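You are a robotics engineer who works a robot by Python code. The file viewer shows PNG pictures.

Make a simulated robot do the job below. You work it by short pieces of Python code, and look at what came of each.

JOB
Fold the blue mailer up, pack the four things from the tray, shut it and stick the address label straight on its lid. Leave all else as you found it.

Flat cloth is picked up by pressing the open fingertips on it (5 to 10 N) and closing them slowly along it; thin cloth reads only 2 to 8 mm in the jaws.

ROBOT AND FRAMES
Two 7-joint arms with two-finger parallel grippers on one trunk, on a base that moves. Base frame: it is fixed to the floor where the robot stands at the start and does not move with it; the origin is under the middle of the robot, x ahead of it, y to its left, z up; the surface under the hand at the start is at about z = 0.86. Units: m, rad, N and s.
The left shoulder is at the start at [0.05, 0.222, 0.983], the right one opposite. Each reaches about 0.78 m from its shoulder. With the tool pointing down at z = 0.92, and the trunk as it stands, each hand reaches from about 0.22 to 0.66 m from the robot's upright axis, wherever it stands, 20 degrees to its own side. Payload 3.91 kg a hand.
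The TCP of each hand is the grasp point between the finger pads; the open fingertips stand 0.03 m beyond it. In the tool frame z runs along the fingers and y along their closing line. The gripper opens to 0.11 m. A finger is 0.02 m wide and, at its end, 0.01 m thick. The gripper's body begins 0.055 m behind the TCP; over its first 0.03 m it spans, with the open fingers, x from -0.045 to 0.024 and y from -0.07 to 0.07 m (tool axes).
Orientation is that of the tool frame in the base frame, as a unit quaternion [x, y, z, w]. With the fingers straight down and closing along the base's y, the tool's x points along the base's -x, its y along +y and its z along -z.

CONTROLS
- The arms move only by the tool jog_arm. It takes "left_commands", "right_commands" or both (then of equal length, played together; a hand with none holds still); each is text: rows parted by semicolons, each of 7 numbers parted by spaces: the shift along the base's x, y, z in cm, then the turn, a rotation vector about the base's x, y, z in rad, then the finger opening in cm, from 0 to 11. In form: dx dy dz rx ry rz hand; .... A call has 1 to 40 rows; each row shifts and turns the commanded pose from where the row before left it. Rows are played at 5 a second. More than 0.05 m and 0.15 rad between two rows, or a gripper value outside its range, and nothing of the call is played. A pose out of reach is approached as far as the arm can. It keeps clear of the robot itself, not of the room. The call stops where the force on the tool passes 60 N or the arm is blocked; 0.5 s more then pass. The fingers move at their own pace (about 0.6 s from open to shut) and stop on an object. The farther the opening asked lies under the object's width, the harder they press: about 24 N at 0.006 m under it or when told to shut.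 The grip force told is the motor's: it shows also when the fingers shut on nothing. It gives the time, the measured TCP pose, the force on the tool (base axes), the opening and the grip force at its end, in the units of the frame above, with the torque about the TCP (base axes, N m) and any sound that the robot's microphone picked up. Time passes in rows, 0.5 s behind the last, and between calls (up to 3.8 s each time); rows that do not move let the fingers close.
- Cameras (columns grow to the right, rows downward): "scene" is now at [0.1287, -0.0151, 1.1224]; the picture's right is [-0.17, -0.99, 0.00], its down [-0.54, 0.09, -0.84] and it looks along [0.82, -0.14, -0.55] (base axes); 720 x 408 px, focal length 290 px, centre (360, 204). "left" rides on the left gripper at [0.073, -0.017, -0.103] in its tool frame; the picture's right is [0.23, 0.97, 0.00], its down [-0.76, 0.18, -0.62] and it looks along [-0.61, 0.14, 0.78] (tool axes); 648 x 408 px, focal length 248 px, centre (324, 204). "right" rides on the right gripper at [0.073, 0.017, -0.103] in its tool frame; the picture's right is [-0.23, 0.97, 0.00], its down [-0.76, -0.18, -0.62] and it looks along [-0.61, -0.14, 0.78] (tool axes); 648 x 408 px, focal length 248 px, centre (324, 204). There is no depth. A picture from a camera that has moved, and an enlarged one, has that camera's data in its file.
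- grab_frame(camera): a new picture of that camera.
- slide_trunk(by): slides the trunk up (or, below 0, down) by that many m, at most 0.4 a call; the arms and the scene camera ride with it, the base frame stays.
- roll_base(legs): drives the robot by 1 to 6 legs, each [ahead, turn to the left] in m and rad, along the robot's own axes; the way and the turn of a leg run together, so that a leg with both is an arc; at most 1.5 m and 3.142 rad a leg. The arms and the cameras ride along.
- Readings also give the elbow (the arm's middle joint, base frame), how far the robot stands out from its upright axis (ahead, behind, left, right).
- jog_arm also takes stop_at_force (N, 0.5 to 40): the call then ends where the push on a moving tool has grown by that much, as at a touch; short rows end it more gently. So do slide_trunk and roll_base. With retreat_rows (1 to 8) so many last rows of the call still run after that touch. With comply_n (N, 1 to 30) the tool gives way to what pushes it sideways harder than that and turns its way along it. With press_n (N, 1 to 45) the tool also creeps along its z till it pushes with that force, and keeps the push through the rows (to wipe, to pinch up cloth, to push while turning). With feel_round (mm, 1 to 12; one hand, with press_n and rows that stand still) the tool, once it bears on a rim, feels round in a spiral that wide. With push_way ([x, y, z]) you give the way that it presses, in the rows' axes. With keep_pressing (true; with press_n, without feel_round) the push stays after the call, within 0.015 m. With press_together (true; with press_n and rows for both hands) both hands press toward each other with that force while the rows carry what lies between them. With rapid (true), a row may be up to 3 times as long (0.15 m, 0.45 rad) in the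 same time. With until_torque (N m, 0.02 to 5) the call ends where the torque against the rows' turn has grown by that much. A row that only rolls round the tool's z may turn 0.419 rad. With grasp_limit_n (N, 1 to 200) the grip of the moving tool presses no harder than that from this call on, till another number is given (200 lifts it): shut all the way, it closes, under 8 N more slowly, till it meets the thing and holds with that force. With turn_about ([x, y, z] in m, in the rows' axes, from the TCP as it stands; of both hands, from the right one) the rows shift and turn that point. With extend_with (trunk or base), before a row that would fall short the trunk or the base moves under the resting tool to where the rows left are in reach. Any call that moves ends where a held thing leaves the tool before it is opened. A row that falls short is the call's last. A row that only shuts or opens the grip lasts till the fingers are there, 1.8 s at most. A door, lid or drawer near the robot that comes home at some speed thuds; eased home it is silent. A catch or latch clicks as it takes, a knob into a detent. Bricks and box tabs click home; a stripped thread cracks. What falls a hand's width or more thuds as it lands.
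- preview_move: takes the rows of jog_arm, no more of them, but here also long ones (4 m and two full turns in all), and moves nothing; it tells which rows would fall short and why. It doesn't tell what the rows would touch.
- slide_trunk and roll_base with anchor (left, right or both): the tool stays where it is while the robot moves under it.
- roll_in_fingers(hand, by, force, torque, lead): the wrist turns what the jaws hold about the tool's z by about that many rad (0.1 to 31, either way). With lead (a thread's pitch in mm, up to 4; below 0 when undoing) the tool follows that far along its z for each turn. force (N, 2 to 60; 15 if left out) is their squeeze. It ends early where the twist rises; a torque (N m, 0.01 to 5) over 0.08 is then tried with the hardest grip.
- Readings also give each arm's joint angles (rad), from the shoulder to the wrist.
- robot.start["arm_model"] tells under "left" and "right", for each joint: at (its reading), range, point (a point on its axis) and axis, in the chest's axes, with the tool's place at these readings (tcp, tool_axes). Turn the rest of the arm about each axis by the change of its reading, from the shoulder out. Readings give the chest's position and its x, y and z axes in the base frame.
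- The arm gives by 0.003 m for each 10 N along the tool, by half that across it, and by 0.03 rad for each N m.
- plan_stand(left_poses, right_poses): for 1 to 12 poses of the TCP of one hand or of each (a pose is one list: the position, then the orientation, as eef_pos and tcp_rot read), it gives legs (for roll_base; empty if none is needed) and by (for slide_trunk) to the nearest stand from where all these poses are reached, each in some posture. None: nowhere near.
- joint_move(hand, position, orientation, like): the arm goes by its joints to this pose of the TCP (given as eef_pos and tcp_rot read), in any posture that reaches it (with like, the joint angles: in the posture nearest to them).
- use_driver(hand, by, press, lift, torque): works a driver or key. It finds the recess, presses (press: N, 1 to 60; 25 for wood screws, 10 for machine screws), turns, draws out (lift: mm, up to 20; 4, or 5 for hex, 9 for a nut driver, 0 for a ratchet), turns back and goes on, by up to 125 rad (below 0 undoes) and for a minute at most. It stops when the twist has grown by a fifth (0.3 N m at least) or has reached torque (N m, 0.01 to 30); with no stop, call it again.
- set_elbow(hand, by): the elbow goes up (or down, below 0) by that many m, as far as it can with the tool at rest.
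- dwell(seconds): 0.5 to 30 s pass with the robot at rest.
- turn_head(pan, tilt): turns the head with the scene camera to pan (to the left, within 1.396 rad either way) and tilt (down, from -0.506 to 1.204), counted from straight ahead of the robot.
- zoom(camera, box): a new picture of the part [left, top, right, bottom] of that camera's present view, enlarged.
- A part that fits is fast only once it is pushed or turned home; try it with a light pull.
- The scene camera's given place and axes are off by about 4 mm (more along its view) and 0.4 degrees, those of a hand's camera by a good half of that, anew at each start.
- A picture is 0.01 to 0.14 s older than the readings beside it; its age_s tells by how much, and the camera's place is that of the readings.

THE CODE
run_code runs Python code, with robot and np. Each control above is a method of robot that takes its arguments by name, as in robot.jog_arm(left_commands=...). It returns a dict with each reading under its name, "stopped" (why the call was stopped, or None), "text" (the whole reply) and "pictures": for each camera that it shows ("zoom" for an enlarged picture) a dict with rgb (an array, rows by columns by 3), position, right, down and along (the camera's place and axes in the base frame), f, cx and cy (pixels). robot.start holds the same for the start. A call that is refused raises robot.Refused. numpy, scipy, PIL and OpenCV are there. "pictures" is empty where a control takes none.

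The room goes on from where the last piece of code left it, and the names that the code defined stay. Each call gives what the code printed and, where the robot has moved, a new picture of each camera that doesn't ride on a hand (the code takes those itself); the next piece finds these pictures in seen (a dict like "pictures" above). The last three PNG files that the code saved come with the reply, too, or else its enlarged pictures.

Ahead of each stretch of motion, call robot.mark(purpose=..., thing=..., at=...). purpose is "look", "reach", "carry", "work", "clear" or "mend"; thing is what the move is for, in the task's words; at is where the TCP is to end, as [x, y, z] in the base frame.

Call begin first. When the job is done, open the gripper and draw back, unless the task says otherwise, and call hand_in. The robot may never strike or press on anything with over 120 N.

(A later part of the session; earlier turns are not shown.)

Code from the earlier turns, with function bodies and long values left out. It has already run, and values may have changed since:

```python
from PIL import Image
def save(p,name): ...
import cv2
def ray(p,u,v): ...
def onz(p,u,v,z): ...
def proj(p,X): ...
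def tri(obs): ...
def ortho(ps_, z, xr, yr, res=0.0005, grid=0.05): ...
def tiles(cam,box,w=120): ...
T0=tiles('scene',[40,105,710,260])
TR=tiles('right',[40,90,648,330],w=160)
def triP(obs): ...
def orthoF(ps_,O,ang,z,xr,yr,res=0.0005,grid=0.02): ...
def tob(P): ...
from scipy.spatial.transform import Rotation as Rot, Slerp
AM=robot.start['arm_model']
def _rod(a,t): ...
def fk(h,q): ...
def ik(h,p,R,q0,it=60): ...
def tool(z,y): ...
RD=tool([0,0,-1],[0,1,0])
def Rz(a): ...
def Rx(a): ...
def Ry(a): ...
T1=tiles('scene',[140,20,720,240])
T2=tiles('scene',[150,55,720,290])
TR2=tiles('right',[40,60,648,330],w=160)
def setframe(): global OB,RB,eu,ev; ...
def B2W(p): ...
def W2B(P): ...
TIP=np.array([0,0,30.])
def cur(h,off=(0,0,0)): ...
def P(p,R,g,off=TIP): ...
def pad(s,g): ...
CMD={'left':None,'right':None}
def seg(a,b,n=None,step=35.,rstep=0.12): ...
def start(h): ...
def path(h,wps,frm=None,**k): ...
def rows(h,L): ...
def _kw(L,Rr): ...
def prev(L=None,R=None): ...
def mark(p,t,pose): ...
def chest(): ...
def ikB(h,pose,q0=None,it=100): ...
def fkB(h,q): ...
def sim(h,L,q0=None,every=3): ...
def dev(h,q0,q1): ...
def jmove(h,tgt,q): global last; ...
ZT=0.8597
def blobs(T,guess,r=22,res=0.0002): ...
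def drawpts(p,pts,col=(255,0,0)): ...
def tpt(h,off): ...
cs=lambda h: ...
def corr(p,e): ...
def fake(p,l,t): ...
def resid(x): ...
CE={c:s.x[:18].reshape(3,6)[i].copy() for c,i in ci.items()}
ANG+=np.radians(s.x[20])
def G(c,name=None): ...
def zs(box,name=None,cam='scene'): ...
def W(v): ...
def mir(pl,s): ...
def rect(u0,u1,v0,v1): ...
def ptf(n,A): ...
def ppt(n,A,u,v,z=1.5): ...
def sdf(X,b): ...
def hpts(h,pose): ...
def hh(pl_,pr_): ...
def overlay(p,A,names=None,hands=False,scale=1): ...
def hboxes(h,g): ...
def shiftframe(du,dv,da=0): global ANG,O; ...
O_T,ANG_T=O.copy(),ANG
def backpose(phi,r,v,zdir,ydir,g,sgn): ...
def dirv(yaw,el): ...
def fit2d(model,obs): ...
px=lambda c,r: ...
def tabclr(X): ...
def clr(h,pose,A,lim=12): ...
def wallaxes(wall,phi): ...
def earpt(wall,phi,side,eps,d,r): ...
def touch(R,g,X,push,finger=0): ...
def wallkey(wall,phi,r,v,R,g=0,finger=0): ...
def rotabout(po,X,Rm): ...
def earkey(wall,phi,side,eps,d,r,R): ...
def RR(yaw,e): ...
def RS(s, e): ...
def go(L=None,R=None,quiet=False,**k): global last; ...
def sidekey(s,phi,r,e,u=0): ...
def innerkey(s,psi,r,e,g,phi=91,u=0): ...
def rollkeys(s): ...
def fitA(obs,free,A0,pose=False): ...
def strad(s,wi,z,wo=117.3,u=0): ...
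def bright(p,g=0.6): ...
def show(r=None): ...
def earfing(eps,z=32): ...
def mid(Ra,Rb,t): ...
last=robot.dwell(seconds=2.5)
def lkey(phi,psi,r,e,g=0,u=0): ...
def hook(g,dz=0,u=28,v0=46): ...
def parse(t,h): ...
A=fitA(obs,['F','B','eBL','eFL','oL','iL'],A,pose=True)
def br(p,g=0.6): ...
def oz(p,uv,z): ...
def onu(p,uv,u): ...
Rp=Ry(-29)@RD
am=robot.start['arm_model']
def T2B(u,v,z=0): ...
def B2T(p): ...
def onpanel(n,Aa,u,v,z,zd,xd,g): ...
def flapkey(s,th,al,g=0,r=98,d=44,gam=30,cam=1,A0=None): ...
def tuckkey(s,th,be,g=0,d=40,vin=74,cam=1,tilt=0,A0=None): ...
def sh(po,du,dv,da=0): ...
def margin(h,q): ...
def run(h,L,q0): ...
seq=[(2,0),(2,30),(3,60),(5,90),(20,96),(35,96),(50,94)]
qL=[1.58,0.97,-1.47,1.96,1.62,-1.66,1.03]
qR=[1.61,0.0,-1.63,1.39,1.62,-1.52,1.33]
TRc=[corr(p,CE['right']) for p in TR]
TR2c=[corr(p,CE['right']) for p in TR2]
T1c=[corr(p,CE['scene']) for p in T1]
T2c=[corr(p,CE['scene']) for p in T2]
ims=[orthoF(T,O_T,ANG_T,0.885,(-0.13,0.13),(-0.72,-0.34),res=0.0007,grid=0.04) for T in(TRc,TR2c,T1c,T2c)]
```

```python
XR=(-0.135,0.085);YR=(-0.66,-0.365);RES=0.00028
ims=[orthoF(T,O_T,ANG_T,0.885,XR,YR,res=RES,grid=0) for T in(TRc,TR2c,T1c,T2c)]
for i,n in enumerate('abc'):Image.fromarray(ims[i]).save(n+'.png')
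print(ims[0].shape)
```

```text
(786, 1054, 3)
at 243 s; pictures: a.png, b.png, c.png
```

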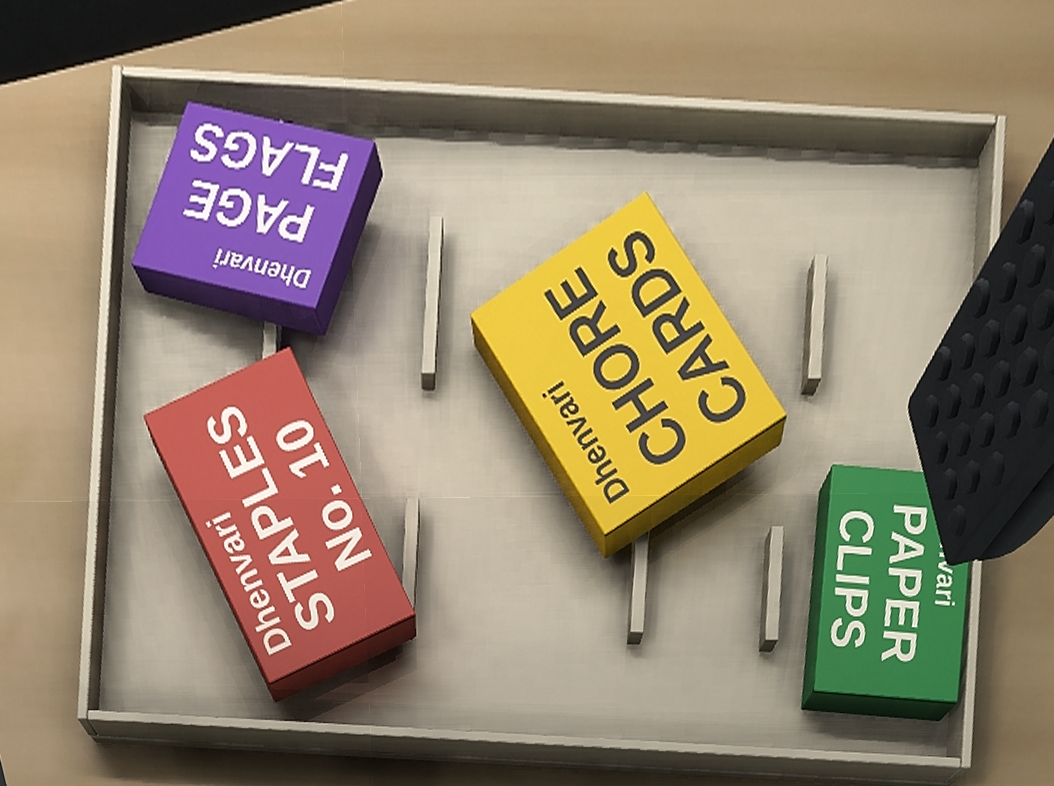

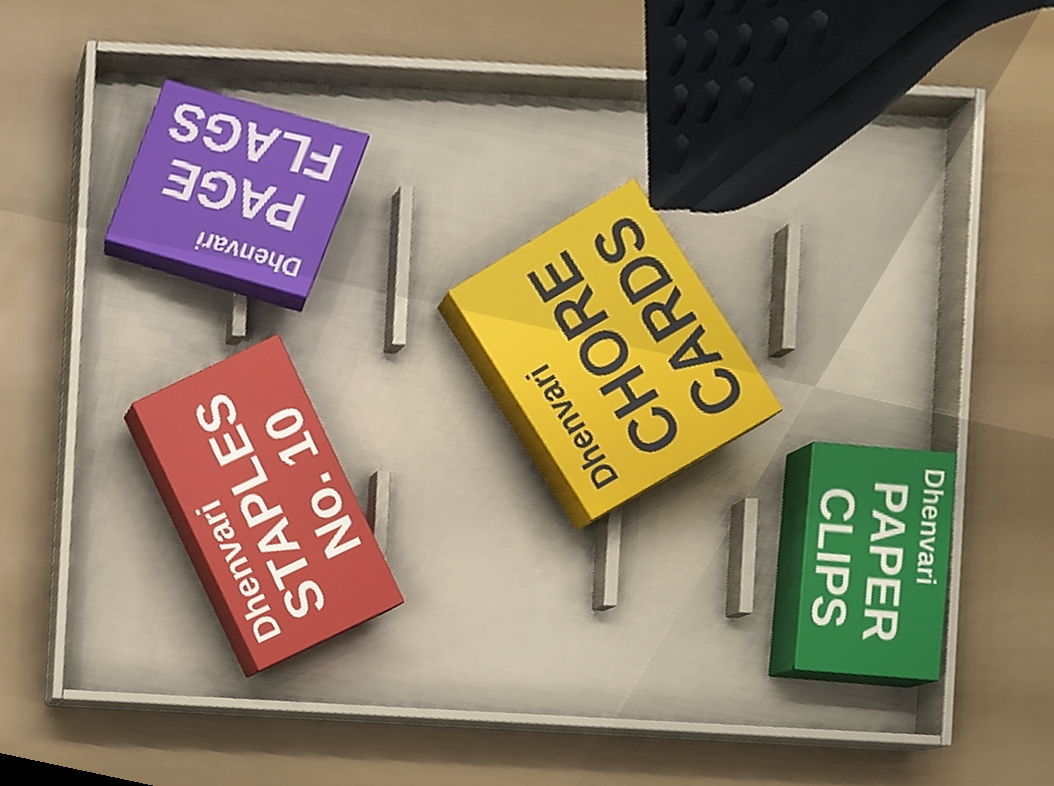

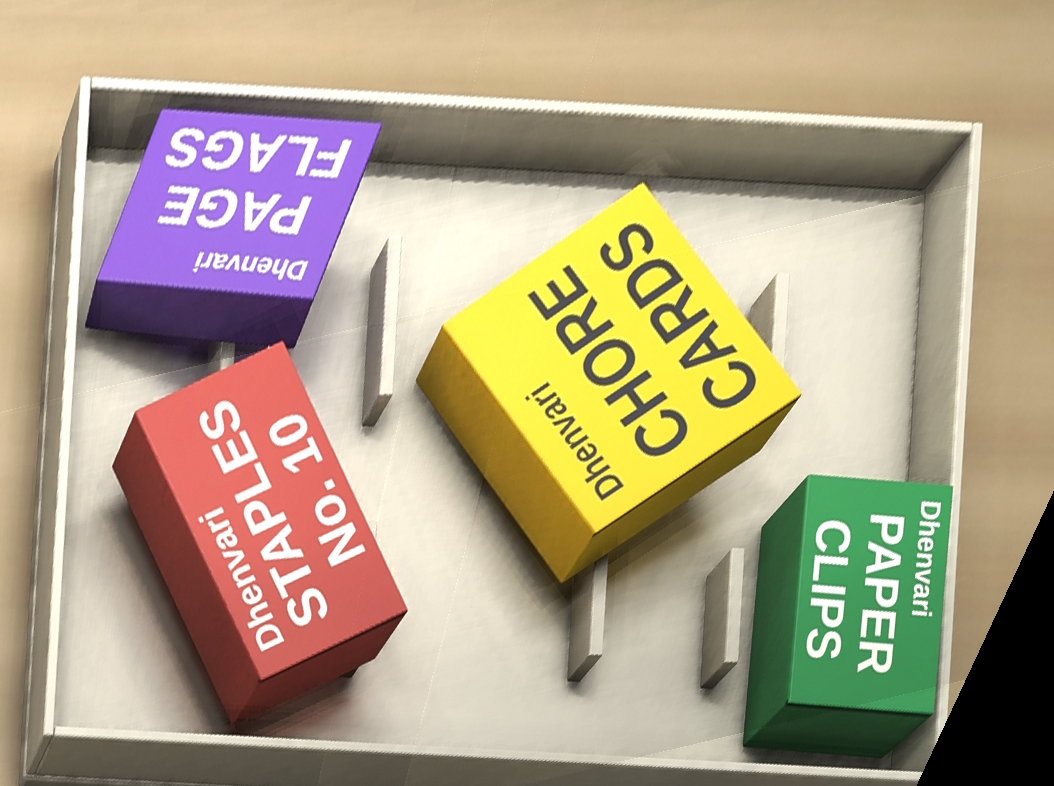

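```python
def W2T(w):
    c,s=np.cos(ANG_T),np.sin(ANG_T);d=(np.array(w[:2])-O_T)*1000;return np.array([c*d[0]+s*d[1],-s*d[0]+c*d[1],(w[2]-ZT)*1000])
CP=[W2T(T[0]['position']) for T in(TRc,TR2c,T1c)]
def tri3(*pp):
    M=np.zeros((3,3));b=np.zeros(3);R=[]
    for c,p in zip(CP,pp):
        if p is None:continue
        X=np.array([XR[1]-p[1]*RES,YR[1]-p[0]*RES,0.885-ZT])*1000;d=X-c;d/=np.linalg.norm(d);Q=np.eye(3)-np.outer(d,d);M+=Q;b+=Q@c;R.append((Q,c))
    x=np.linalg.solve(M,b);return x,max(np.linalg.norm(Q@(x-c)) for Q,c in R)
D=dict(
purple=[[(188,101),(375,139),(317,307),(133,263),(145,289),(326,334)],[(166,80),(370,134),(305,298),(105,239),(105,254),(301,311)],[(162,108),(381,122),(311,298),(98,281),(86,326),(294,347)]],
red=[[(145,414),(290,347),(415,608),(269,682),(279,700),(415,636)],[(132,402),(278,335),(404,601),(255,673),(246,677),None],[(135,411),(284,341),(408,611),(259,682),(232,727),(377,657)]],
yellow=[[(471,315),(645,191),(786,417),(606,535),(606,557),None],[(448,291),(636,178),(783,410),(591,521),(579,529),(437,307)],[(443,326),(642,182),(801,396),(595,534),(562,583),(416,380)]],
green=[[(832,464),None,(958,703),(814,692),(802,707),(938,720)],[(813,442),(956,452),(939,680),(795,670),(769,675),None],[(807,475),(953,486),(935,714),(789,703),(743,746),(885,757)]],
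rim=[[(114,66),(1005,115),(969,767),(79,717)],[(88,41),(986,89),(951,744),(52,697)],[(81,77),(982,123),None,(43,735)]],
ribs=[[(436,216),(428,373),(821,255),(813,378),(635,631),(777,527),(771,641),(412,498)],[(406,186),(399,344),(795,224),(787,348),(612,597),(751,498),(746,614),(384,472)],[(395,237),(386,393),None,None,(595,654),(738,548),(731,662),None]])
IT={}
for n,V in D.items():
    X=[tri3(*pp) for pp in zip(*V)];print(n);[print('   ',np.round(x,1),round(e,1)) for x,e in X]
    X=np.array([x for x,e in X]);IT[n]=X
    if n not in('rim','ribs'):
        e1=(X[1]-X[0]+X[2]-X[3])/2;e2=(X[3]-X[0]+X[2]-X[1])/2;nn=np.cross(e1,e2);nn/=np.linalg.norm(nn)*np.sign(nn[2])
        print('  centre',np.round(X[:4].mean(0),1),'e1',np.round(e1,1),round(np.linalg.norm(e1),1),'e2',np.round(e2,1),round(np.linalg.norm(e2),1),'n',np.round(nn,2),'h',np.round((X[:4].mean(0)-X[4:])@nn,1))
```

```text
purple
    [  67.4 -414.8   16.5] 1.4
    [  46.5 -469.3   26.6] 1.4
    [   2.3 -452.5   23.2] 1.5
    [  23.4 -398.2   13.1] 1.3
    [  22.9 -399.6    4.8] 1.1
    [   2.2 -454.4   14.1] 1.5
  centre [  34.9 -433.7   19.9] e1 [-21.  -54.4  10.1] 59.2 e2 [-44.1  16.7  -3.3] 47.3 n [-0.    0.18  0.98] h [8.5 9.3]
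red
    [ -26.8 -403.9   21.8] 1.4
    [  -8.2 -445.1   22.5] 1.5
    [ -82.9 -480.7   22.1] 1.3
    [-103.1 -438.9   21.7] 1.4
    [-102.1 -440.     9.4] 1.3
    [ -85.8 -480.5   13.5] 0.8
  centre [ -55.2 -442.2   22. ] e1 [ 19.4 -41.5   0.6] 45.8 e2 [-75.5 -35.3  -0.2] 83.4 n [-0.01  0.01  1.  ] h [12.2  8.7]
yellow
    [   7.5 -496.6   14.7] 1.6
    [  35.9 -545.7   22.8] 1.5
    [ -31.6 -584.1   27.8] 1.7
    [ -60.1 -534.7   20.5] 1.7
    [ -59.5 -536.8    9.2] 1.4
    [   7.1 -497.1    5.6] 1.2
  centre [ -12.1 -540.3   21.4] e1 [ 28.5 -49.2   7.7] 57.4 e2 [-67.5 -38.2   5.4] 77.8 n [-0.01  0.15  0.99] h [11.2  9.3]
green
    [ -36.1 -601.2   15.1] 1.6
    [ -39.  -641.8   16.1] 1.7
    [-104.9 -637.8   15. ] 2.1
    [-101.9 -596.    15.2] 1.8
    [-101.  -596.2    3.5] 1.7
    [-108.2 -635.1    8. ] 0.3
  centre [ -70.5 -619.2   15.4] e1 [ -3.  -41.2   0.4] 41.3 e2 [-65.8   4.6  -0.5] 66.0 n [-0.01  0.01  1.  ] h [11.4  7.3]
rim
    [  79.8 -392.8   14.4] 1.5
    [  65.5 -651.5   14.7] 1.9
    [-121.1 -645.8    6. ] 0.5
    [-108.7 -382.5   13.4] 1.4
ribs
    [  40.  -486.4   10.4] 1.6
    [  -5.9 -484.    10.4] 1.7
    [  32.8 -602.2    3.5] 0.0
    [  -3.7 -600.     3.2] 0.1
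    [ -80.3 -546.     9.2] 2.2
    [ -50.9 -586.7   10.2] 1.9
    [ -84.6 -584.8   10.5] 1.8
    [ -41.2 -480.     5.8] 0.2
at 243 s; pictures: none, as the robot has not moved
```

```python
def TR_(yaw=0,pitch=0): return Rz(np.degrees(ANG_T-ANG)+yaw)@Ry(pitch)@RD
def PT(p,yaw,g,R=None): return P(T2B(*p),TR_(yaw) if R is None else R,g)
du,dv,da=90.5,-47.,-2.55
pl0=cur('left');l1=(pl0[0]+[0.5,1,1.2],Rp,0.);l2=sh(l1,du,dv,da)
print(np.round(CMD['left'][0],1),np.round(pl0[0],1))
r1=P([5,-40,40],RD,70);r2=P([0,-46,105],RD,68);r3=PT([-45,-200,150],10,64);r4=PT([-50,-440,125],25,62)
LR=path('right',[r1,r2,r3,r4],step=40)
mv=seg(l1,l2,n=8)
LL=seg(CMD['left'],l1,n=2)+[l1]*3+mv
n=max(len(LL),len(LR));LL+=[LL[-1]]*(n-len(LL));LR+=[LR[-1]]*(n-len(LR))
for a,b in zip(LL,LR):print(np.round(a[0]+a[1]@TIP),np.round(b[0]+b[1]@TIP),hh(a,b),clr('right',b,dict(A,tuck=0),lim=4))
prev(L=LL,R=LR)
```

```text
[ 24.9 112.   23.7] [ 22.1 113.3  38.3]
[ 38. 113.   5.] [  6. -39.  16.] (38, 'body', 'body') []
[ 37. 114.  13.] [  5. -40.  40.] (40, 'body', 'body') []
[ 37. 114.  13.] [  2. -43.  72.] (46, 'body', 'body') []
[ 37. 114.  13.] [  0. -46. 105.] (53, 'body', 'f+') []
[ 37. 114.  13.] [ -5. -80. 111.] (88, 'body', 'f+') []
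[ 49. 108.  13.] [ -10. -115.  116.] (117, 'body', 'f+') []
[ 61. 102.  13.] [ -15. -149.  122.] (147, 'body', 'f+') []
[73. 96. 13.] [ -19. -184.  128.] (178, 'body', 'f+') []
[85. 90. 13.] [ -24. -218.  133.] (209, 'body', 'f+') []
[97. 84. 13.] [ -29. -252.  139.] (238, 'wrist', 'body') []
[109.  78.  13.] [ -34. -287.  144.] (267, 'wrist', 'body') []
[121.  72.  13.] [ -39. -321.  150.] (297, 'wrist', 'body') []
[133.  65.  13.] [ -42. -355.  146.] (326, 'wrist', 'body') []
[133.  65.  13.] [ -45. -389.  143.] (360, 'wrist', 'body') []
[133.  65.  13.] [ -48. -424.  139.] (394, 'wrist', 'body') []
[133.  65.  13.] [ -51. -458.  136.] (428, 'wrist', 'body') []
[133.  65.  13.] [ -54. -492.  132.] (462, 'wrist', 'body') []
[133.  65.  13.] [ -57. -526.  129.] (496, 'body', 'body') []
[133.  65.  13.] [ -60. -560.  125.] (529, 'body', 'body') []
preview(19): every row is in reach
at 243 s; pictures: scene
```

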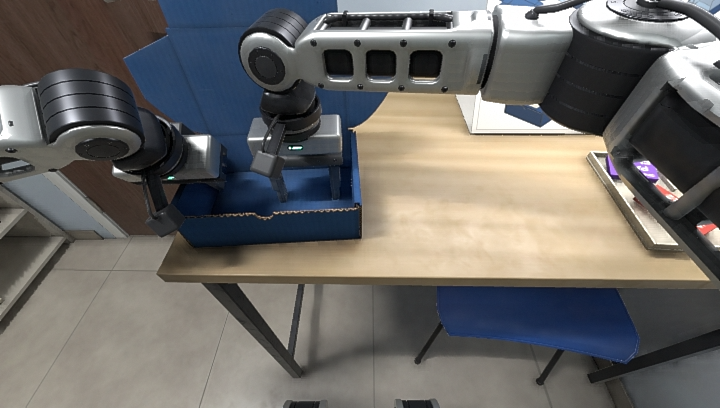

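```python
mark('clear','mailer',r2)
LR=path('right',[r1,r2],step=40)
go(L=seg(CMD['left'],(pl0[0]+[0.5,1,0],Rp,0.),n=3),R=LR,grasp_limit_n=200)
F=RB.T@np.array(last['left_ft_force']);print(np.round(CMD['left'][0],1),np.round(cur('left')[0],1))
```

```text
left off by [-0.4  0.2 -4.4]
right off by [-0.6 -1.1 -6.2]
left tip [36.5, 113.4, 12.0] z [ 0.48 -0.01 -0.88] y [ 0.    1.   -0.01] g 9.0 F [ 1.7 -3.3 12.8] T [0.03 0.69 0.12] gf 24.7 q [ 1.44  1.11 -1.51  2.26  1.01 -1.37  1.24]
right tip [-0.5, -47.2, 98.8] z [ 0. -0. -1.] y [-0.  1. -0.] g 68.3 F [-0.4  0.   0.1] T [-0.01 -0.02 -0.01] gf 0.1 q [ 1.77  0.03 -1.51  1.4   1.75 -1.67  1.34]
stopped: None ['time: 244.6']
[ 22.2 114.5  33.9] [ 22.  113.7  38.3]
at 245 s; pictures: scene
```

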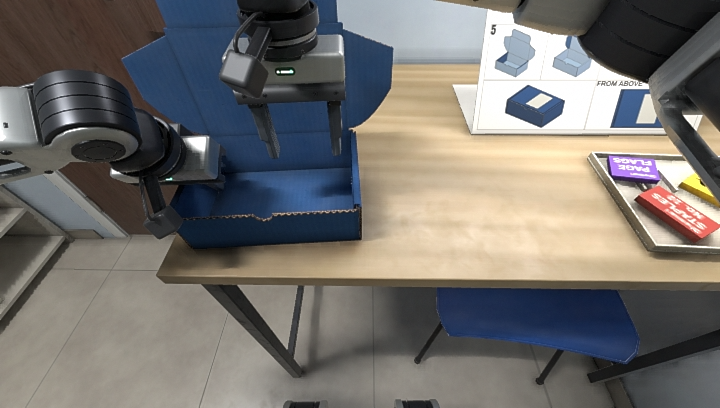

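```python
T3=tiles('scene',[580,140,720,262])
c=CMD['left'];l1=(c[0]+[0,-0.8,8.2],Rp,0.);l2=sh(l1,du,dv,da)
LL=[l1]+seg(l1,l2,n=9)
LR=path('right',[r3,r4],step=40)
mark('carry','mailer',l2)
go(L=LL,R=LR)
shiftframe(du,dv,da)
show()
pr=G('right','r.png');R1=tiles('right',[100,0,600,260],w=216)
```

```text
left off by [-3.1  2.5 -2.7]
right off by [ 1.7 -0.2  2. ]
left tip [129.2, 67.3, 13.2] z [ 0.48 -0.03 -0.87] y [ 0.05  1.   -0.  ] g 9.0 F [-0.1 -0.6 -0.3] T [0.1  0.02 0.03] gf 24.3 q [ 1.46  0.82 -1.5   1.86  1.05 -1.33  1.08]
right tip [-58.1, -560.5, 127.0] z [ 0. -0. -1.] y [-0.36  0.93 -0.  ] g 62.4 F [ 0.7  0.3 -0.4] T [0.04 0.04 0.  ] gf 0.2 q [ 1.75  1.41 -1.38  1.71  1.65 -1.93 -0.1 ]
stopped: None ['time: 248.8']
left tip [33.6, 115.9, 13.2] z [ 0.49 -0.   -0.87] y [ 0.01  1.   -0.  ] g 9.0 F [-0.1 -0.6 -0.3] T [0.1  0.02 0.03] gf 24.3 q [ 1.46  0.82 -1.5   1.86  1.05 -1.33  1.08]
right tip [-125.6, -519.6, 127.0] z [ 0.01 -0.   -1.  ] y [-0.4   0.92 -0.  ] g 62.4 F [ 0.6  0.3 -0.4] T [0.04 0.04 0.  ] gf 0.2 q [ 1.75  1.41 -1.38  1.71  1.65 -1.93 -0.1 ]
stopped: None ['time: 248.8']
at 249 s; pictures: scene, r.png
```

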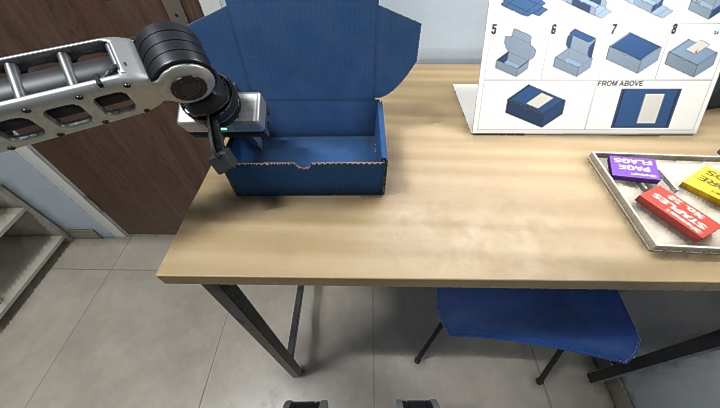

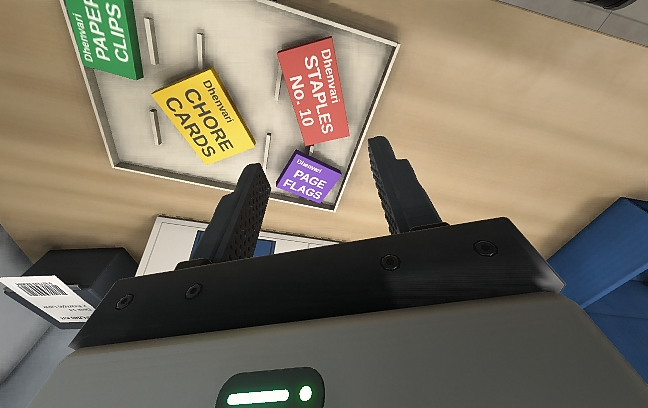

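```python
R1=tiles('right',[50,0,410,215],w=130);LB1=zs([0,235,150,335],cam='right')
T3=tiles('scene',[580,140,720,262])
ims=[orthoF(T,O_T,ANG_T,0.885,XR,YR,res=RES,grid=0) for T in(R1,T3)]
for i,n in enumerate('ab'):Image.fromarray(ims[i]).save(n+'.png')
save(LB1,'c.png')
print(W2T(R1[0]['position']),W2T(T3[0]['position']))
```

```text
[-122.85238588 -451.55539839  254.60300267] [-316.90864466    2.039899    342.40549521]
at 249 s; pictures: a.png, b.png, c.png
```

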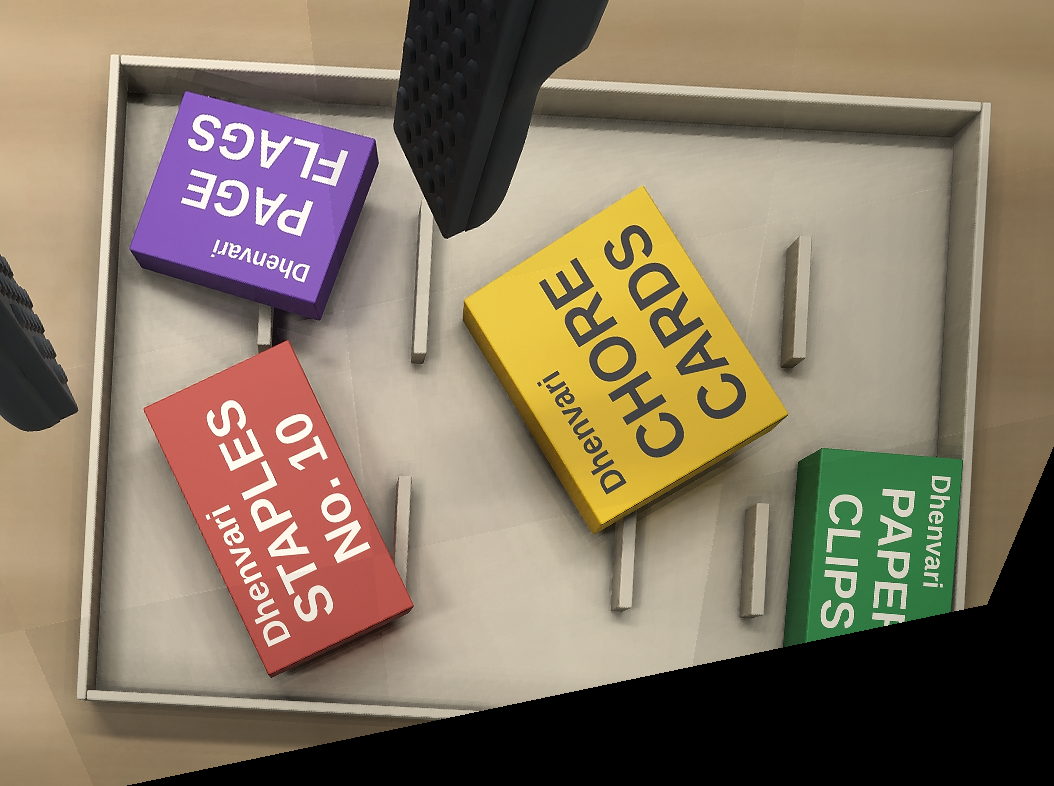

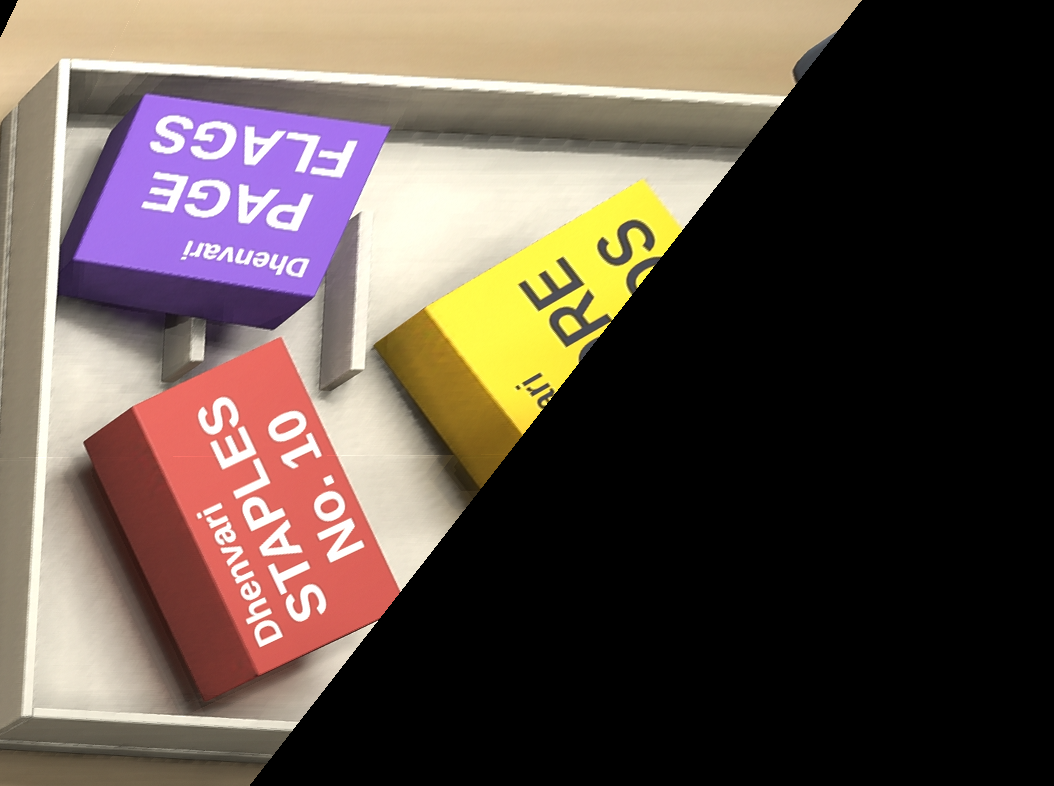

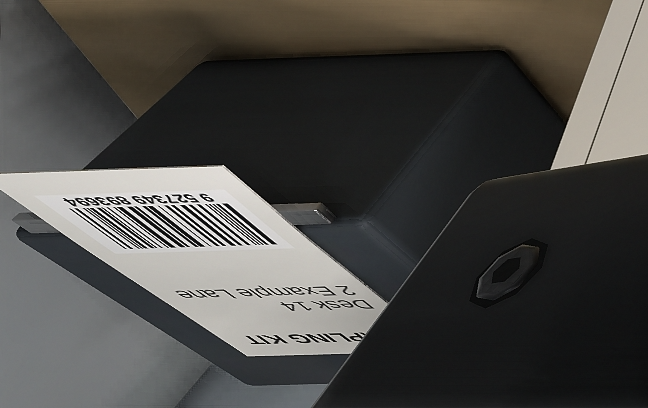

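```python
CP=[W2T(T[0]['position']) for T in(TRc,TR2c,T1c,R1,T3)]
D2=dict(
purple=[[(184,91),(376,138),(316,305),(130,252),(140,267),(320,320)],[(146,94),(390,127),(315,295),(74,260),None,(273,329)]],
red=[[(144,409),(288,341),(413,606),(271,675),None,None],[(133,407),(281,337),None,(256,674),(207,705),None]],
yellow=[[(464,301),(643,185),(788,415),(601,527),(595,533),(463,322)],[(427,307),(644,179),None,None,None,(374,346)]],
green=[[(821,448),(963,459),None,None,None,None],[None]*6],
rim=[[(112,55),(992,102),None,(78,697)],[(61,58),None,None,(21,716)]],
ribs=[[None,(419,357),(805,236),(800,358),(625,607),(763,503),(758,614),(405,476)],[(366,212),(357,369),None,None,None,None,None,None]])
for use in((2,3,4),(0,1,2,3,4)):
  print('=====',use)
  for n in D:
    V=D[n]+D2[n];V=[v if i in use else [None]*len(v) for i,v in enumerate(V)]
    X=[tri3(*pp) if sum(p is not None for p in pp)>1 else (np.full(3,np.nan),0) for pp in zip(*V)];print(n,[(np.round(x,1).tolist(),round(e,1)) for x,e in X])
    X=np.array([x for x,e in X])
    if len(use)==5:IT[n]=X
    if n not in('rim','ribs'):
        e1=(X[1]-X[0]+X[2]-X[3])/2;e2=(X[3]-X[0]+X[2]-X[1])/2;nn=np.cross(e1,e2);nn/=np.linalg.norm(nn)*np.sign(nn[2])
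        print('  centre',np.round(X[:4].mean(0),1),'e1',np.round(e1,1),round(np.linalg.norm(e1),1),'e2',np.round(e2,1),round(np.linalg.norm(e2),1),'n',np.round(nn,2),'h',np.round((X[:4].mean(0)-X[4:])@nn,1))
```

```text
===== (2, 3, 4)
purple [([66.5, -415.0, 18.0], np.float64(0.9)), ([45.4, -469.5, 28.2], np.float64(1.0)), ([1.1, -452.7, 25.3], np.float64(1.5)), ([22.1, -398.5, 14.6], np.float64(1.2)), ([21.7, -400.0, 6.2], np.float64(0.4)), ([1.2, -454.3, 16.0], np.float64(0.9))]
  centre [  33.8 -433.9   21.5] e1 [-21.1 -54.4  10.4] 59.2 e2 [-44.3  16.7  -3.1] 47.4 n [0.   0.19 0.98] h [8.7 9.3]
red [([-27.9, -404.3, 23.5], np.float64(1.0)), ([-9.0, -445.3, 24.1], np.float64(0.8)), ([-84.3, -480.7, 23.8], np.float64(0.2)), ([-102.9, -440.1, 22.7], np.float64(1.1)), ([-105.1, -438.2, 13.7], np.float64(0.2)), ([nan, nan, nan], 0)]
  centre [ -56.  -442.6   23.5] e1 [ 18.7 -40.8   0.9] 44.9 e2 [-75.1 -35.6  -0.5] 83.1 n [-0.01  0.02  1.  ] h [9.1 nan]
yellow [([5.8, -496.2, 17.4], np.float64(0.8)), ([34.0, -544.9, 25.3], np.float64(0.7)), ([-33.4, -582.7, 30.6], np.float64(0.2)), ([-61.9, -533.8, 23.3], np.float64(0.2)), ([-60.6, -536.4, 11.2], np.float64(0.1)), ([5.5, -497.8, 6.4], np.float64(1.0))]
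  centre [ -13.9 -539.4   24.1] e1 [ 28.4 -48.8   7.6] 56.9 e2 [-67.5 -37.7   5.6] 77.6 n [-0.    0.15  0.99] h [12.1 11.3]
green [([-37.8, -599.8, 17.8], np.float64(0.2)), ([-41.0, -641.2, 17.8], np.float64(0.5)), ([nan, nan, nan], 0), ([nan, nan, nan], 0), ([nan, nan, nan], 0), ([nan, nan, nan], 0)]
  centre [nan nan nan] e1 [nan nan nan] nan e2 [nan nan nan] nan n [nan nan nan] h [nan nan]
rim [([79.3, -393.3, 15.6], np.float64(1.3)), ([61.5, -648.5, 18.8], np.float64(0.3)), ([nan, nan, nan], 0), ([-109.0, -383.2, 14.6], np.float64(0.8))]
ribs [([39.8, -486.9, 12.0], np.float64(0.2)), ([-7.7, -483.5, 12.7], np.float64(1.4)), ([nan, nan, nan], 0), ([nan, nan, nan], 0), ([-82.8, -544.9, 12.4], np.float64(0.1)), ([-52.3, -585.8, 12.8], np.float64(0.2)), ([-84.9, -584.5, 12.3], np.float64(0.1)), ([nan, nan, nan], 0)]
===== (0, 1, 2, 3, 4)
purple [([66.8, -414.9, 17.3], np.float64(1.5)), ([45.7, -469.4, 27.4], np.float64(1.8)), ([1.4, -452.6, 24.4], np.float64(1.9)), ([22.6, -398.3, 14.0], np.float64(1.8)), ([22.7, -399.7, 4.7], np.float64(1.2)), ([1.5, -454.3, 15.1], np.float64(1.8))]
  centre [  34.1 -433.8   20.8] e1 [-21.1 -54.4  10.3] 59.3 e2 [-44.2  16.7  -3.2] 47.4 n [-0.    0.19  0.98] h [9.4 9.4]
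red [([-27.6, -404.1, 22.8], np.float64(1.8)), ([-8.8, -445.2, 23.3], np.float64(1.8)), ([-83.4, -480.7, 22.5], np.float64(1.6)), ([-103.2, -439.4, 22.3], np.float64(2.0)), ([-103.1, -439.9, 11.3], np.float64(2.1)), ([-85.8, -480.5, 13.5], np.float64(0.8))]
  centre [ -55.7 -442.3   22.8] e1 [ 19.3 -41.2   0.4] 45.5 e2 [-75.1 -35.4  -0.6] 83.0 n [-0.01  0.    1.  ] h [11.   9.2]
yellow [([6.4, -496.3, 16.3], np.float64(2.2)), ([34.7, -545.3, 24.2], np.float64(1.9)), ([-31.9, -583.9, 28.0], np.float64(1.8)), ([-60.7, -534.6, 20.9], np.float64(2.0)), ([-59.8, -536.8, 9.5], np.float64(1.6)), ([6.1, -497.3, 6.2], np.float64(2.1))]
  centre [ -12.9 -540.    22.4] e1 [ 28.6 -49.1   7.5] 57.3 e2 [-66.8 -38.5   4.2] 77.2 n [-0.02  0.14  0.99] h [11.5 10.4]
green [([-36.5, -601.0, 15.4], np.float64(1.8)), ([-39.8, -641.3, 16.7], np.float64(2.0)), ([-104.9, -637.8, 15.0], np.float64(2.1)), ([-101.9, -596.0, 15.2], np.float64(1.8)), ([-101.0, -596.2, 3.5], np.float64(1.7)), ([-108.2, -635.1, 8.0], np.float64(0.3))]
  centre [ -70.8 -619.    15.6] e1 [ -3.2 -41.    0.6] 41.2 e2 [-65.2   4.3  -1. ] 65.4 n [-0.01  0.01  1.  ] h [11.3  7.3]
rim [([79.4, -393.1, 15.0], np.float64(1.5)), ([65.1, -651.4, 14.9], np.float64(2.0)), ([-121.1, -645.8, 6.0], np.float64(0.5)), ([-109.1, -382.9, 14.1], np.float64(1.6))]
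ribs [([39.2, -486.2, 11.6], np.float64(1.9)), ([-7.0, -483.8, 11.6], np.float64(1.9)), ([32.1, -602.3, 4.3], np.float64(0.8)), ([-5.1, -599.8, 5.0], np.float64(1.5)), ([-81.3, -545.6, 10.1], np.float64(2.7)), ([-51.2, -586.7, 10.4], np.float64(2.1)), ([-84.6, -584.9, 10.5], np.float64(1.7)), ([-41.6, -480.2, 6.0], np.float64(0.6))]
at 249 s; pictures: none, as the robot has not moved
```

```python
A.update(tuck=0,lid=1,fL=0,fR=0)
pl0=cur('left')
l1=(pl0[0]+[0,0,0],Rp,24.);l2=(pl0[0]-Rp[:,2]*88,Rp,26.)
lw=tuckkey(1,1,0,g=26,d=44,vin=150,cam=-1)[0]
l3=P([15,165,175],mid(Rp,lw[1],0.45),26);l4=P([55,170,245],mid(Rp,lw[1],0.85),26)
LL=[l1]+path('left',[l2,l3,l4,lw],frm=l1,step=36,rstep=0.14);print(len(LL))
for w in LL:print(np.round(w[0]+w[1]@TIP),clr('left',w,A,lim=9))
q=sim('left',LL,every=4)
tk=[tuckkey(1,1,b,g=0,d=44,vin=80,cam=-1) for b in(0,25,50,75,90,105)]
for k,Aa in tk:print(np.round(k[0]+k[1]@TIP),clr('left',k,Aa,lim=9))
sim('left',[k for k,_ in tk],q,every=1)
prev(L=LL)
gr=PT([-55.5,-442.4,14],24.6,57)
prev(R=path('right',[gr]))
```

```text
22
[ 34. 116.  13.] ['f-/base 5', 'f-/eFL 7', 'body/eFL 5', 'f-/eBL 6', 'f-/oL 9', 'body/oL -0', 'f-/sL 2', 'body/sL -0', 'f-/iL 2', 'body/iL 0', 'f+/table 8', 'f-/table 8']
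[ 19. 116.  39.] ['f-/eFL 8', 'f-/eBL 7', 'f-/sL 3', 'f-/iL 3']
[  5. 116.  64.] ['f-/eFL 8', 'f-/eBL 9', 'f-/sL 3', 'f-/iL 3']
[ -9. 116.  90.] []
[ -6. 123.  99.] []
[ -4. 129. 109.] []
[ -1. 135. 119.] []
[  2. 141. 130.] []
[  5. 147. 140.] []
[  8. 153. 152.] []
[ 11. 159. 163.] []
[ 15. 165. 175.] []
[ 20. 165. 184.] []
[ 25. 165. 194.] []
[ 30. 166. 204.] []
[ 36. 167. 214.] []
[ 42. 167. 224.] []
[ 48. 169. 235.] []
[ 55. 170. 245.] []
[ 65. 163. 251.] []
[ 75. 156. 257.] []
[ 85. 150. 263.] []
0 [ 1.46  0.81 -1.5   1.86  1.05 -1.34  1.1 ] err 0.0000 elbow [-235.  355.  204.]
4 [ 1.61  0.89 -1.37  1.94  1.34 -1.52  1.11] err 0.0000 elbow [-250.  371.  239.]
8 [ 1.62  0.86 -1.25  1.5   1.78 -1.64  1.06] err 0.0000 elbow [-245.  367.  244.]
12 [ 1.63  0.76 -1.18  1.01  2.1  -1.82  1.14] err 0.0000 elbow [-225.  344.  248.]
16 [ 1.62  0.61 -1.11  0.53  2.35 -1.95  1.35] err 0.0000 elbow [-199.  308.  249.]
20 [ 1.56  0.53 -0.99  0.34  2.56 -1.87  1.69] err 0.0002 elbow [-188.  290.  235.]
21 [ 1.51  0.55 -0.95  0.42  2.62 -1.77  1.79] err 0.0001 elbow [-191.  295.  223.]
[ 85.  80. 263.] ['f+/tuck -2', 'f-/tuck -2']
[ 67.  80. 259.] ['f+/tuck -2', 'f-/tuck -2']
[ 51.  80. 248.] ['f+/tuck -2', 'f-/tuck -2']
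[ 42.  80. 232.] ['f+/tuck -1', 'f-/tuck -2', 'xbox/fL 5']
[ 40.  80. 220.] ['f+/tuck -2', 'f-/tuck -2', 'xbox/fL 0']
[ 41.  80. 209.] ['f+/tuck -2', 'f-/tuck -2', 'body/fL 4', 'xbox/fL 0']
0 [ 1.41  0.58 -0.94  0.76  2.63 -1.5   1.87] err 0.0000 elbow [-196.  302.  198.]
1 [ 1.33  0.65 -0.86  0.94  2.59 -1.44  1.49] err 0.0001 elbow [-210.  321.  181.]
2 [ 1.23  0.69 -0.78  1.06  2.55 -1.41  1.08] err 0.0002 elbow [-223.  331.  162.]
3 [ 1.14  0.69 -0.69  1.13  2.5  -1.4   0.66] err 0.0002 elbow [-231.  334.  143.]
4 [ 1.09  0.68 -0.64  1.15  2.46 -1.41  0.39] err 0.0000 elbow [-233.  331.  132.]
5 [ 1.06  0.66 -0.6   1.14  2.42 -1.43  0.13] err 0.0000 elbow [-234.  327.  123.]
preview(22): every row is in reach
preview(4): every row is in reach
at 249 s; pictures: scene
```

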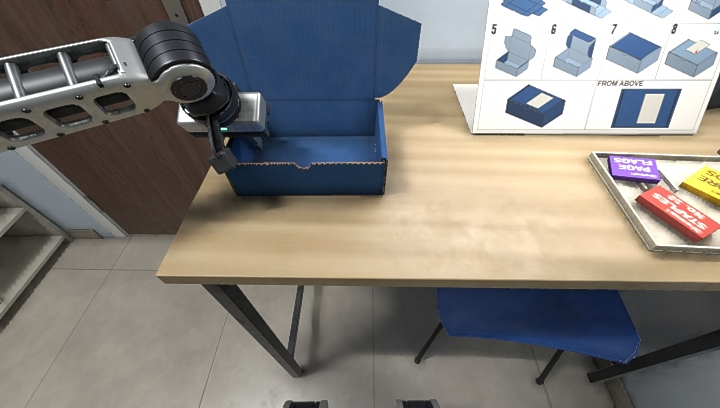

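```python
lw=tuckkey(1,1,0,g=26,d=44,vin=125,cam=-1,tilt=10)[0]
l3=P([15,165,175],mid(Rp,lw[1],0.45),26)
LL=[l1]+path('left',[l2,l3],frm=l1,step=36,rstep=0.14)
g0=PT([-55.5,-442.4,30],24.6,58)
LR=seg(CMD['right'],g0,n=6)
mark('reach','box of staples',gr)
go(L=LL,R=LR)
pr=G('right','r.png')
z1=zs([190,90,400,210]);save(z1,'a.png')
def ovT(p,Xs,scale=2):
    im=cv2.resize(np.asarray(p['rgb']).astype(np.uint8),None,fx=scale,fy=scale,interpolation=cv2.INTER_CUBIC)
    for X in Xs:
        uv=[proj(p,B2W(T2B(*x)))[0] for x in X]
        for i in range(len(uv)):cv2.line(im,tuple(int(v*scale) for v in uv[i]),tuple(int(v*scale) for v in uv[(i+1)%len(uv)]),(0,255,255),1,cv2.LINE_AA)
    return im
Image.fromarray(ovT(pr,[IT[n][:4]+[0,0,1] for n in('red','purple','yellow','rim')])).save('r.png')
```

```text
left off by [ 1.4 -1.1  2.5]
left tip [16.5, 163.9, 177.5] z [-0.02 -0.5  -0.87] y [-0.59  0.71 -0.4 ] g 25.9 F [ 0.6 -0.3  0.3] T [-0.    0.01 -0.01] gf 0.1 q [ 1.64  0.8  -1.18  1.19  1.95 -1.78  1.16]
right tip [-133.1, -523.0, 28.1] z [ 0.01 -0.01 -1.  ] y [-0.4   0.92 -0.01] g 57.9 F [-0.1  0.2  0.7] T [-0.   -0.03  0.02] gf 0.0 q [ 1.55  1.5  -1.48  1.8   1.58 -1.63 -0.1 ]
stopped: None ['time: 251.7']
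at 252 s; pictures: scene, a.png, r.png
```

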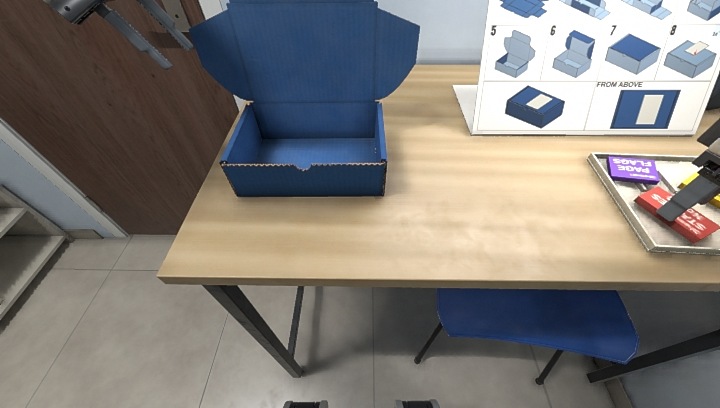

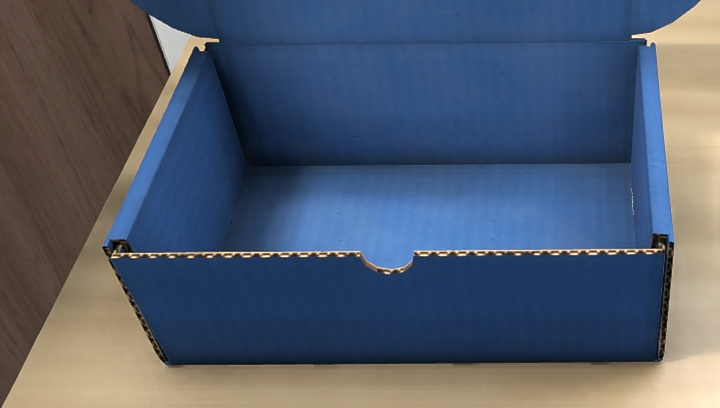

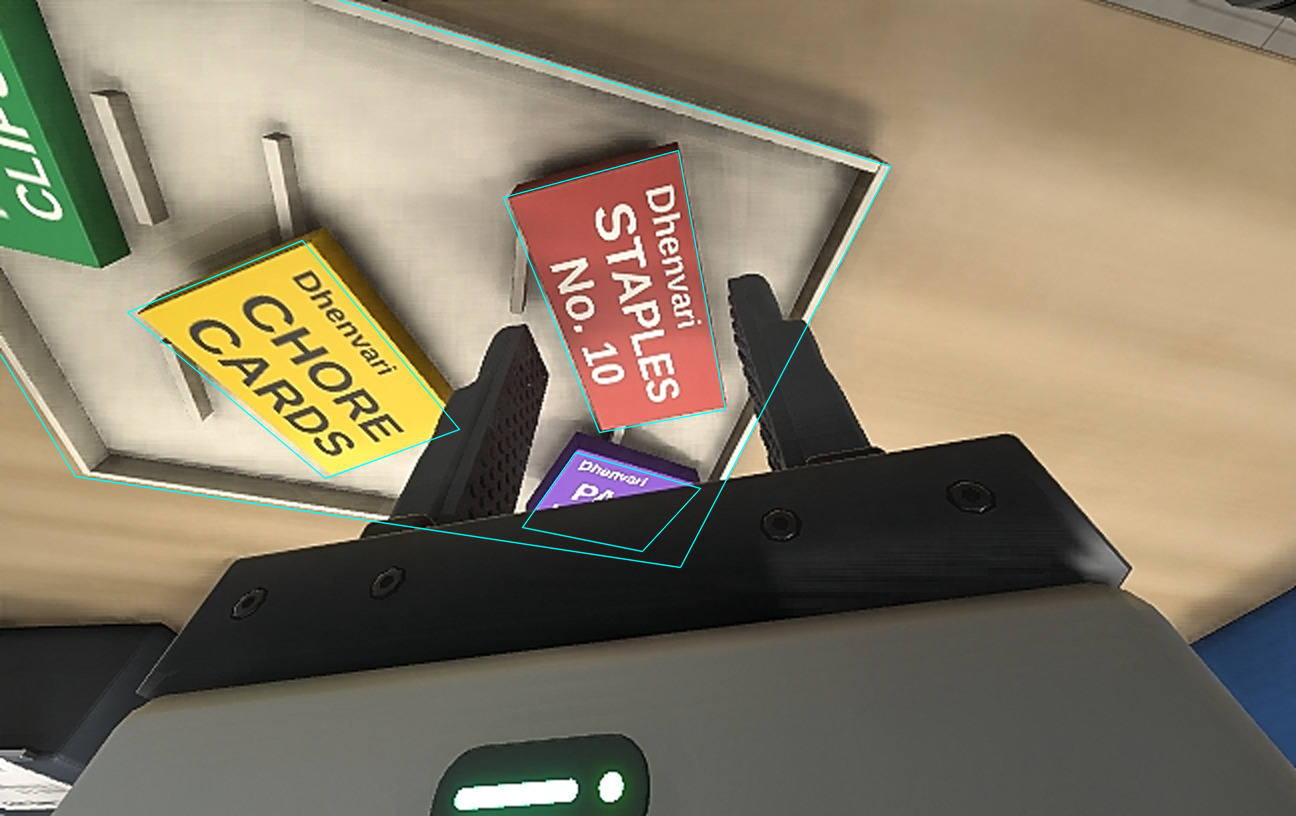

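```python
obs=[(z1,'F',(-146.3,112),(112,256)),(z1,'F',(-146.3,-112),(662,250)),(z1,'base',(-75.5,114.5),(165,362)),(z1,'base',(-75.5,-114.5),(661,359)),(z1,'B',(147,112),(207,42)),(z1,'B',(147,-112),(651,43)),(z1,'base',(74,107.5),(247,166)),(z1,'base',(74,-107.5),(631,164)),(z1,'oR',(-75.5,-188),(670,241)),(z1,'oL',(-75.5,188),(106,247))]
A=fitA(obs,['F','B'],A,pose=True)
print(B2T([0,0,0]),np.degrees(ANG-ANG_T))
gr=PT([-55.5,-442.4,13.8],24.6,57)
go(R=seg(CMD['right'],gr,n=2),stop_at_force=6)
print(np.round(B2T(cur('right',TIP)[0]),1))
c=CMD['right']
go(R=[(c[0],c[1],30.)])
```

```text
{'F': 85.4, 'B': 86.9} [-3.   4.  -0.5] res [ 0.2 -0.6  0.5  0.6  0.8  1.1 -1.   1.2 -0.6  0.9 -2.7 -0.9  1.8 -0.3
  0.6 -0.4 -0.5  0.3  0.9 -0.9]
[62.95841583 85.93505145  0.        ] 0.7667535982002618
left tip [18.3, 160.1, 177.5] z [-0.01 -0.5  -0.87] y [-0.59  0.7  -0.4 ] g 25.9 F [ 0.1  0.1 -0.8] T [-0.04  0.    0.  ] gf 0.0 q [ 1.64  0.8  -1.18  1.19  1.95 -1.78  1.16]
right tip [-125.3, -528.5, 12.3] z [ 0.01 -0.01 -1.  ] y [-0.4   0.91 -0.01] g 56.7 F [-0.6  0.7 -0.2] T [-0.01 -0.01 -0.01] gf 0.1 q [ 1.52  1.5  -1.5   1.81  1.57 -1.58 -0.1 ]
stopped: None ['time: 252.9']
[ -55.3 -444.2   12.3]
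left tip [18.3, 160.1, 177.5] z [-0.01 -0.5  -0.87] y [-0.59  0.7  -0.4 ] g 25.9 F [ 0.2 -0.   0.1] T [-0.01  0.01  0.05] gf 0.1 q [ 1.64  0.8  -1.18  1.19  1.95 -1.78  1.16]
right tip [-125.3, -528.4, 12.3] z [ 0. -0. -1.] y [-0.4   0.91 -0.  ] g 45.3 F [ 0.1 -0.1  0.1] T [-0.02  0.04  0.06] gf 23.9 q [ 1.52  1.5  -1.5   1.81  1.57 -1.58 -0.1 ]
stopped: None ['time: 253.6']
at 254 s; pictures: scene
```

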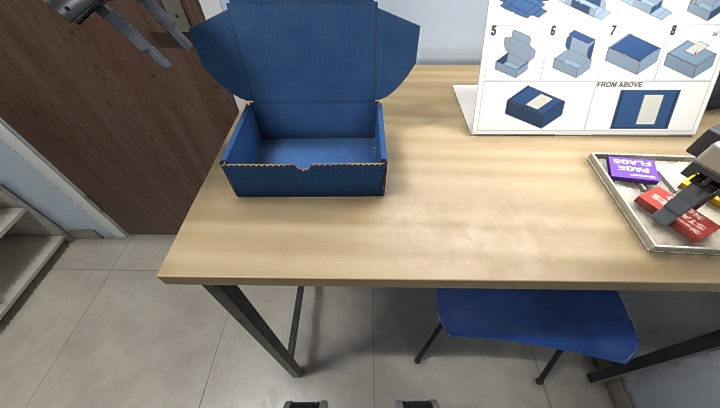

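```python
def RYAW(y): return Rz(y)@RD
def curve(h,keys,step=38,rstep=0.135,frm=None,smooth=2):
    # smooth polyline through the keys (corner cutting on tip position), then resample
    a=frm or CMD[h];ks=[a]+list(keys)
    for _ in range(smooth):
        out=[ks[0]]
        for i in range(len(ks)-1):
            s=seg(ks[i],ks[i+1],n=4)
            if i>0:out.append(s[0])
            if i<len(ks)-2:out.append(s[2])
        out.append(ks[-1]);ks=out
    d=[0]
    for p,q in zip(ks[:-1],ks[1:]):d.append(d[-1]+max(np.linalg.norm(q[0]-p[0])/step,np.linalg.norm(Rot.from_matrix(q[1]@p[1].T).as_rotvec())/rstep,1e-6))
    n=max(1,int(np.ceil(d[-1])));L=[]
    for t in np.arange(1,n+1)/n*d[-1]:
        i=min(np.searchsorted(d,t-1e-9)-1,len(ks)-2);f=(t-d[i])/(d[i+1]-d[i]);p,q=ks[i],ks[i+1]
        L.append((p[0]+(q[0]-p[0])*f,mid(p[1],q[1],f),p[2]+(q[2]-p[2])*f))
    return L
def carry(place,yaw,g,zhi=112,via=None):
    c=CMD['right'];t0=c[0]+c[1]@TIP;R1_=RYAW(yaw);p=np.array(place,float)
    k1=P(t0+[0,0,55],c[1],g);k2=P([t0[0]*0.8+p[0]*0.2,t0[1]+70,zhi],mid(c[1],R1_,0.15),g)
    k3=P([p[0]-8,p[1]-70,zhi+6],mid(c[1],R1_,0.95),g);k4=P([p[0],p[1],zhi],R1_,g);k5=P([p[0],p[1],62],R1_,g);k6=P([p[0],p[1],p[2]],R1_,g)
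    return curve('right',[k1,k2,k3,k4,k5,k6])
L=carry([-28,-46,16],90,30.)
for w in L:print(np.round(w[0]+w[1]@TIP),clr('right',w,A,lim=10))
if prev(R=L):
    mark('carry','box of staples',P([-28,-46,3],RYAW(90),30))
    go(R=L)
    pr=G('right','r.png')
```

```text
[-125. -525.   51.] []
[-119. -505.   81.] []
[-111. -474.   98.] []
[-103. -438.  106.] []
[ -95. -402.  110.] []
[ -87. -365.  112.] []
[ -80. -328.  114.] []
[ -72. -292.  115.] []
[ -65. -255.  116.] []
[ -57. -219.  116.] []
[ -50. -182.  116.] []
[ -43. -145.  116.] []
[ -36. -108.  116.] []
[-31. -71. 114.] []
[-28. -46.  91.] []
[-28. -46.  53.] []
[-28. -46.  16.] []
preview(17): every row is in reach
left tip [18.5, 160.7, 177.6] z [-0.01 -0.5  -0.87] y [-0.59  0.7  -0.4 ] g 25.9 F [-0.3 -0.1 -0.3] T [0.01 0.02 0.02] gf 0.1 q [ 1.64  0.8  -1.18  1.18  1.95 -1.78  1.15]
right tip [-29.3, -46.7, 14.8] z [ 0.    0.01 -1.  ] y [-1. -0. -0.] g 45.3 F [-0.2  0.1 -1.2] T [-0.01  0.01  0.03] gf 24.2 q [ 1.54  0.1  -1.51  1.31  1.52 -1.61 -0.36]
stopped: None ['time: 257.5']
at 257 s; pictures: scene, r.png
```

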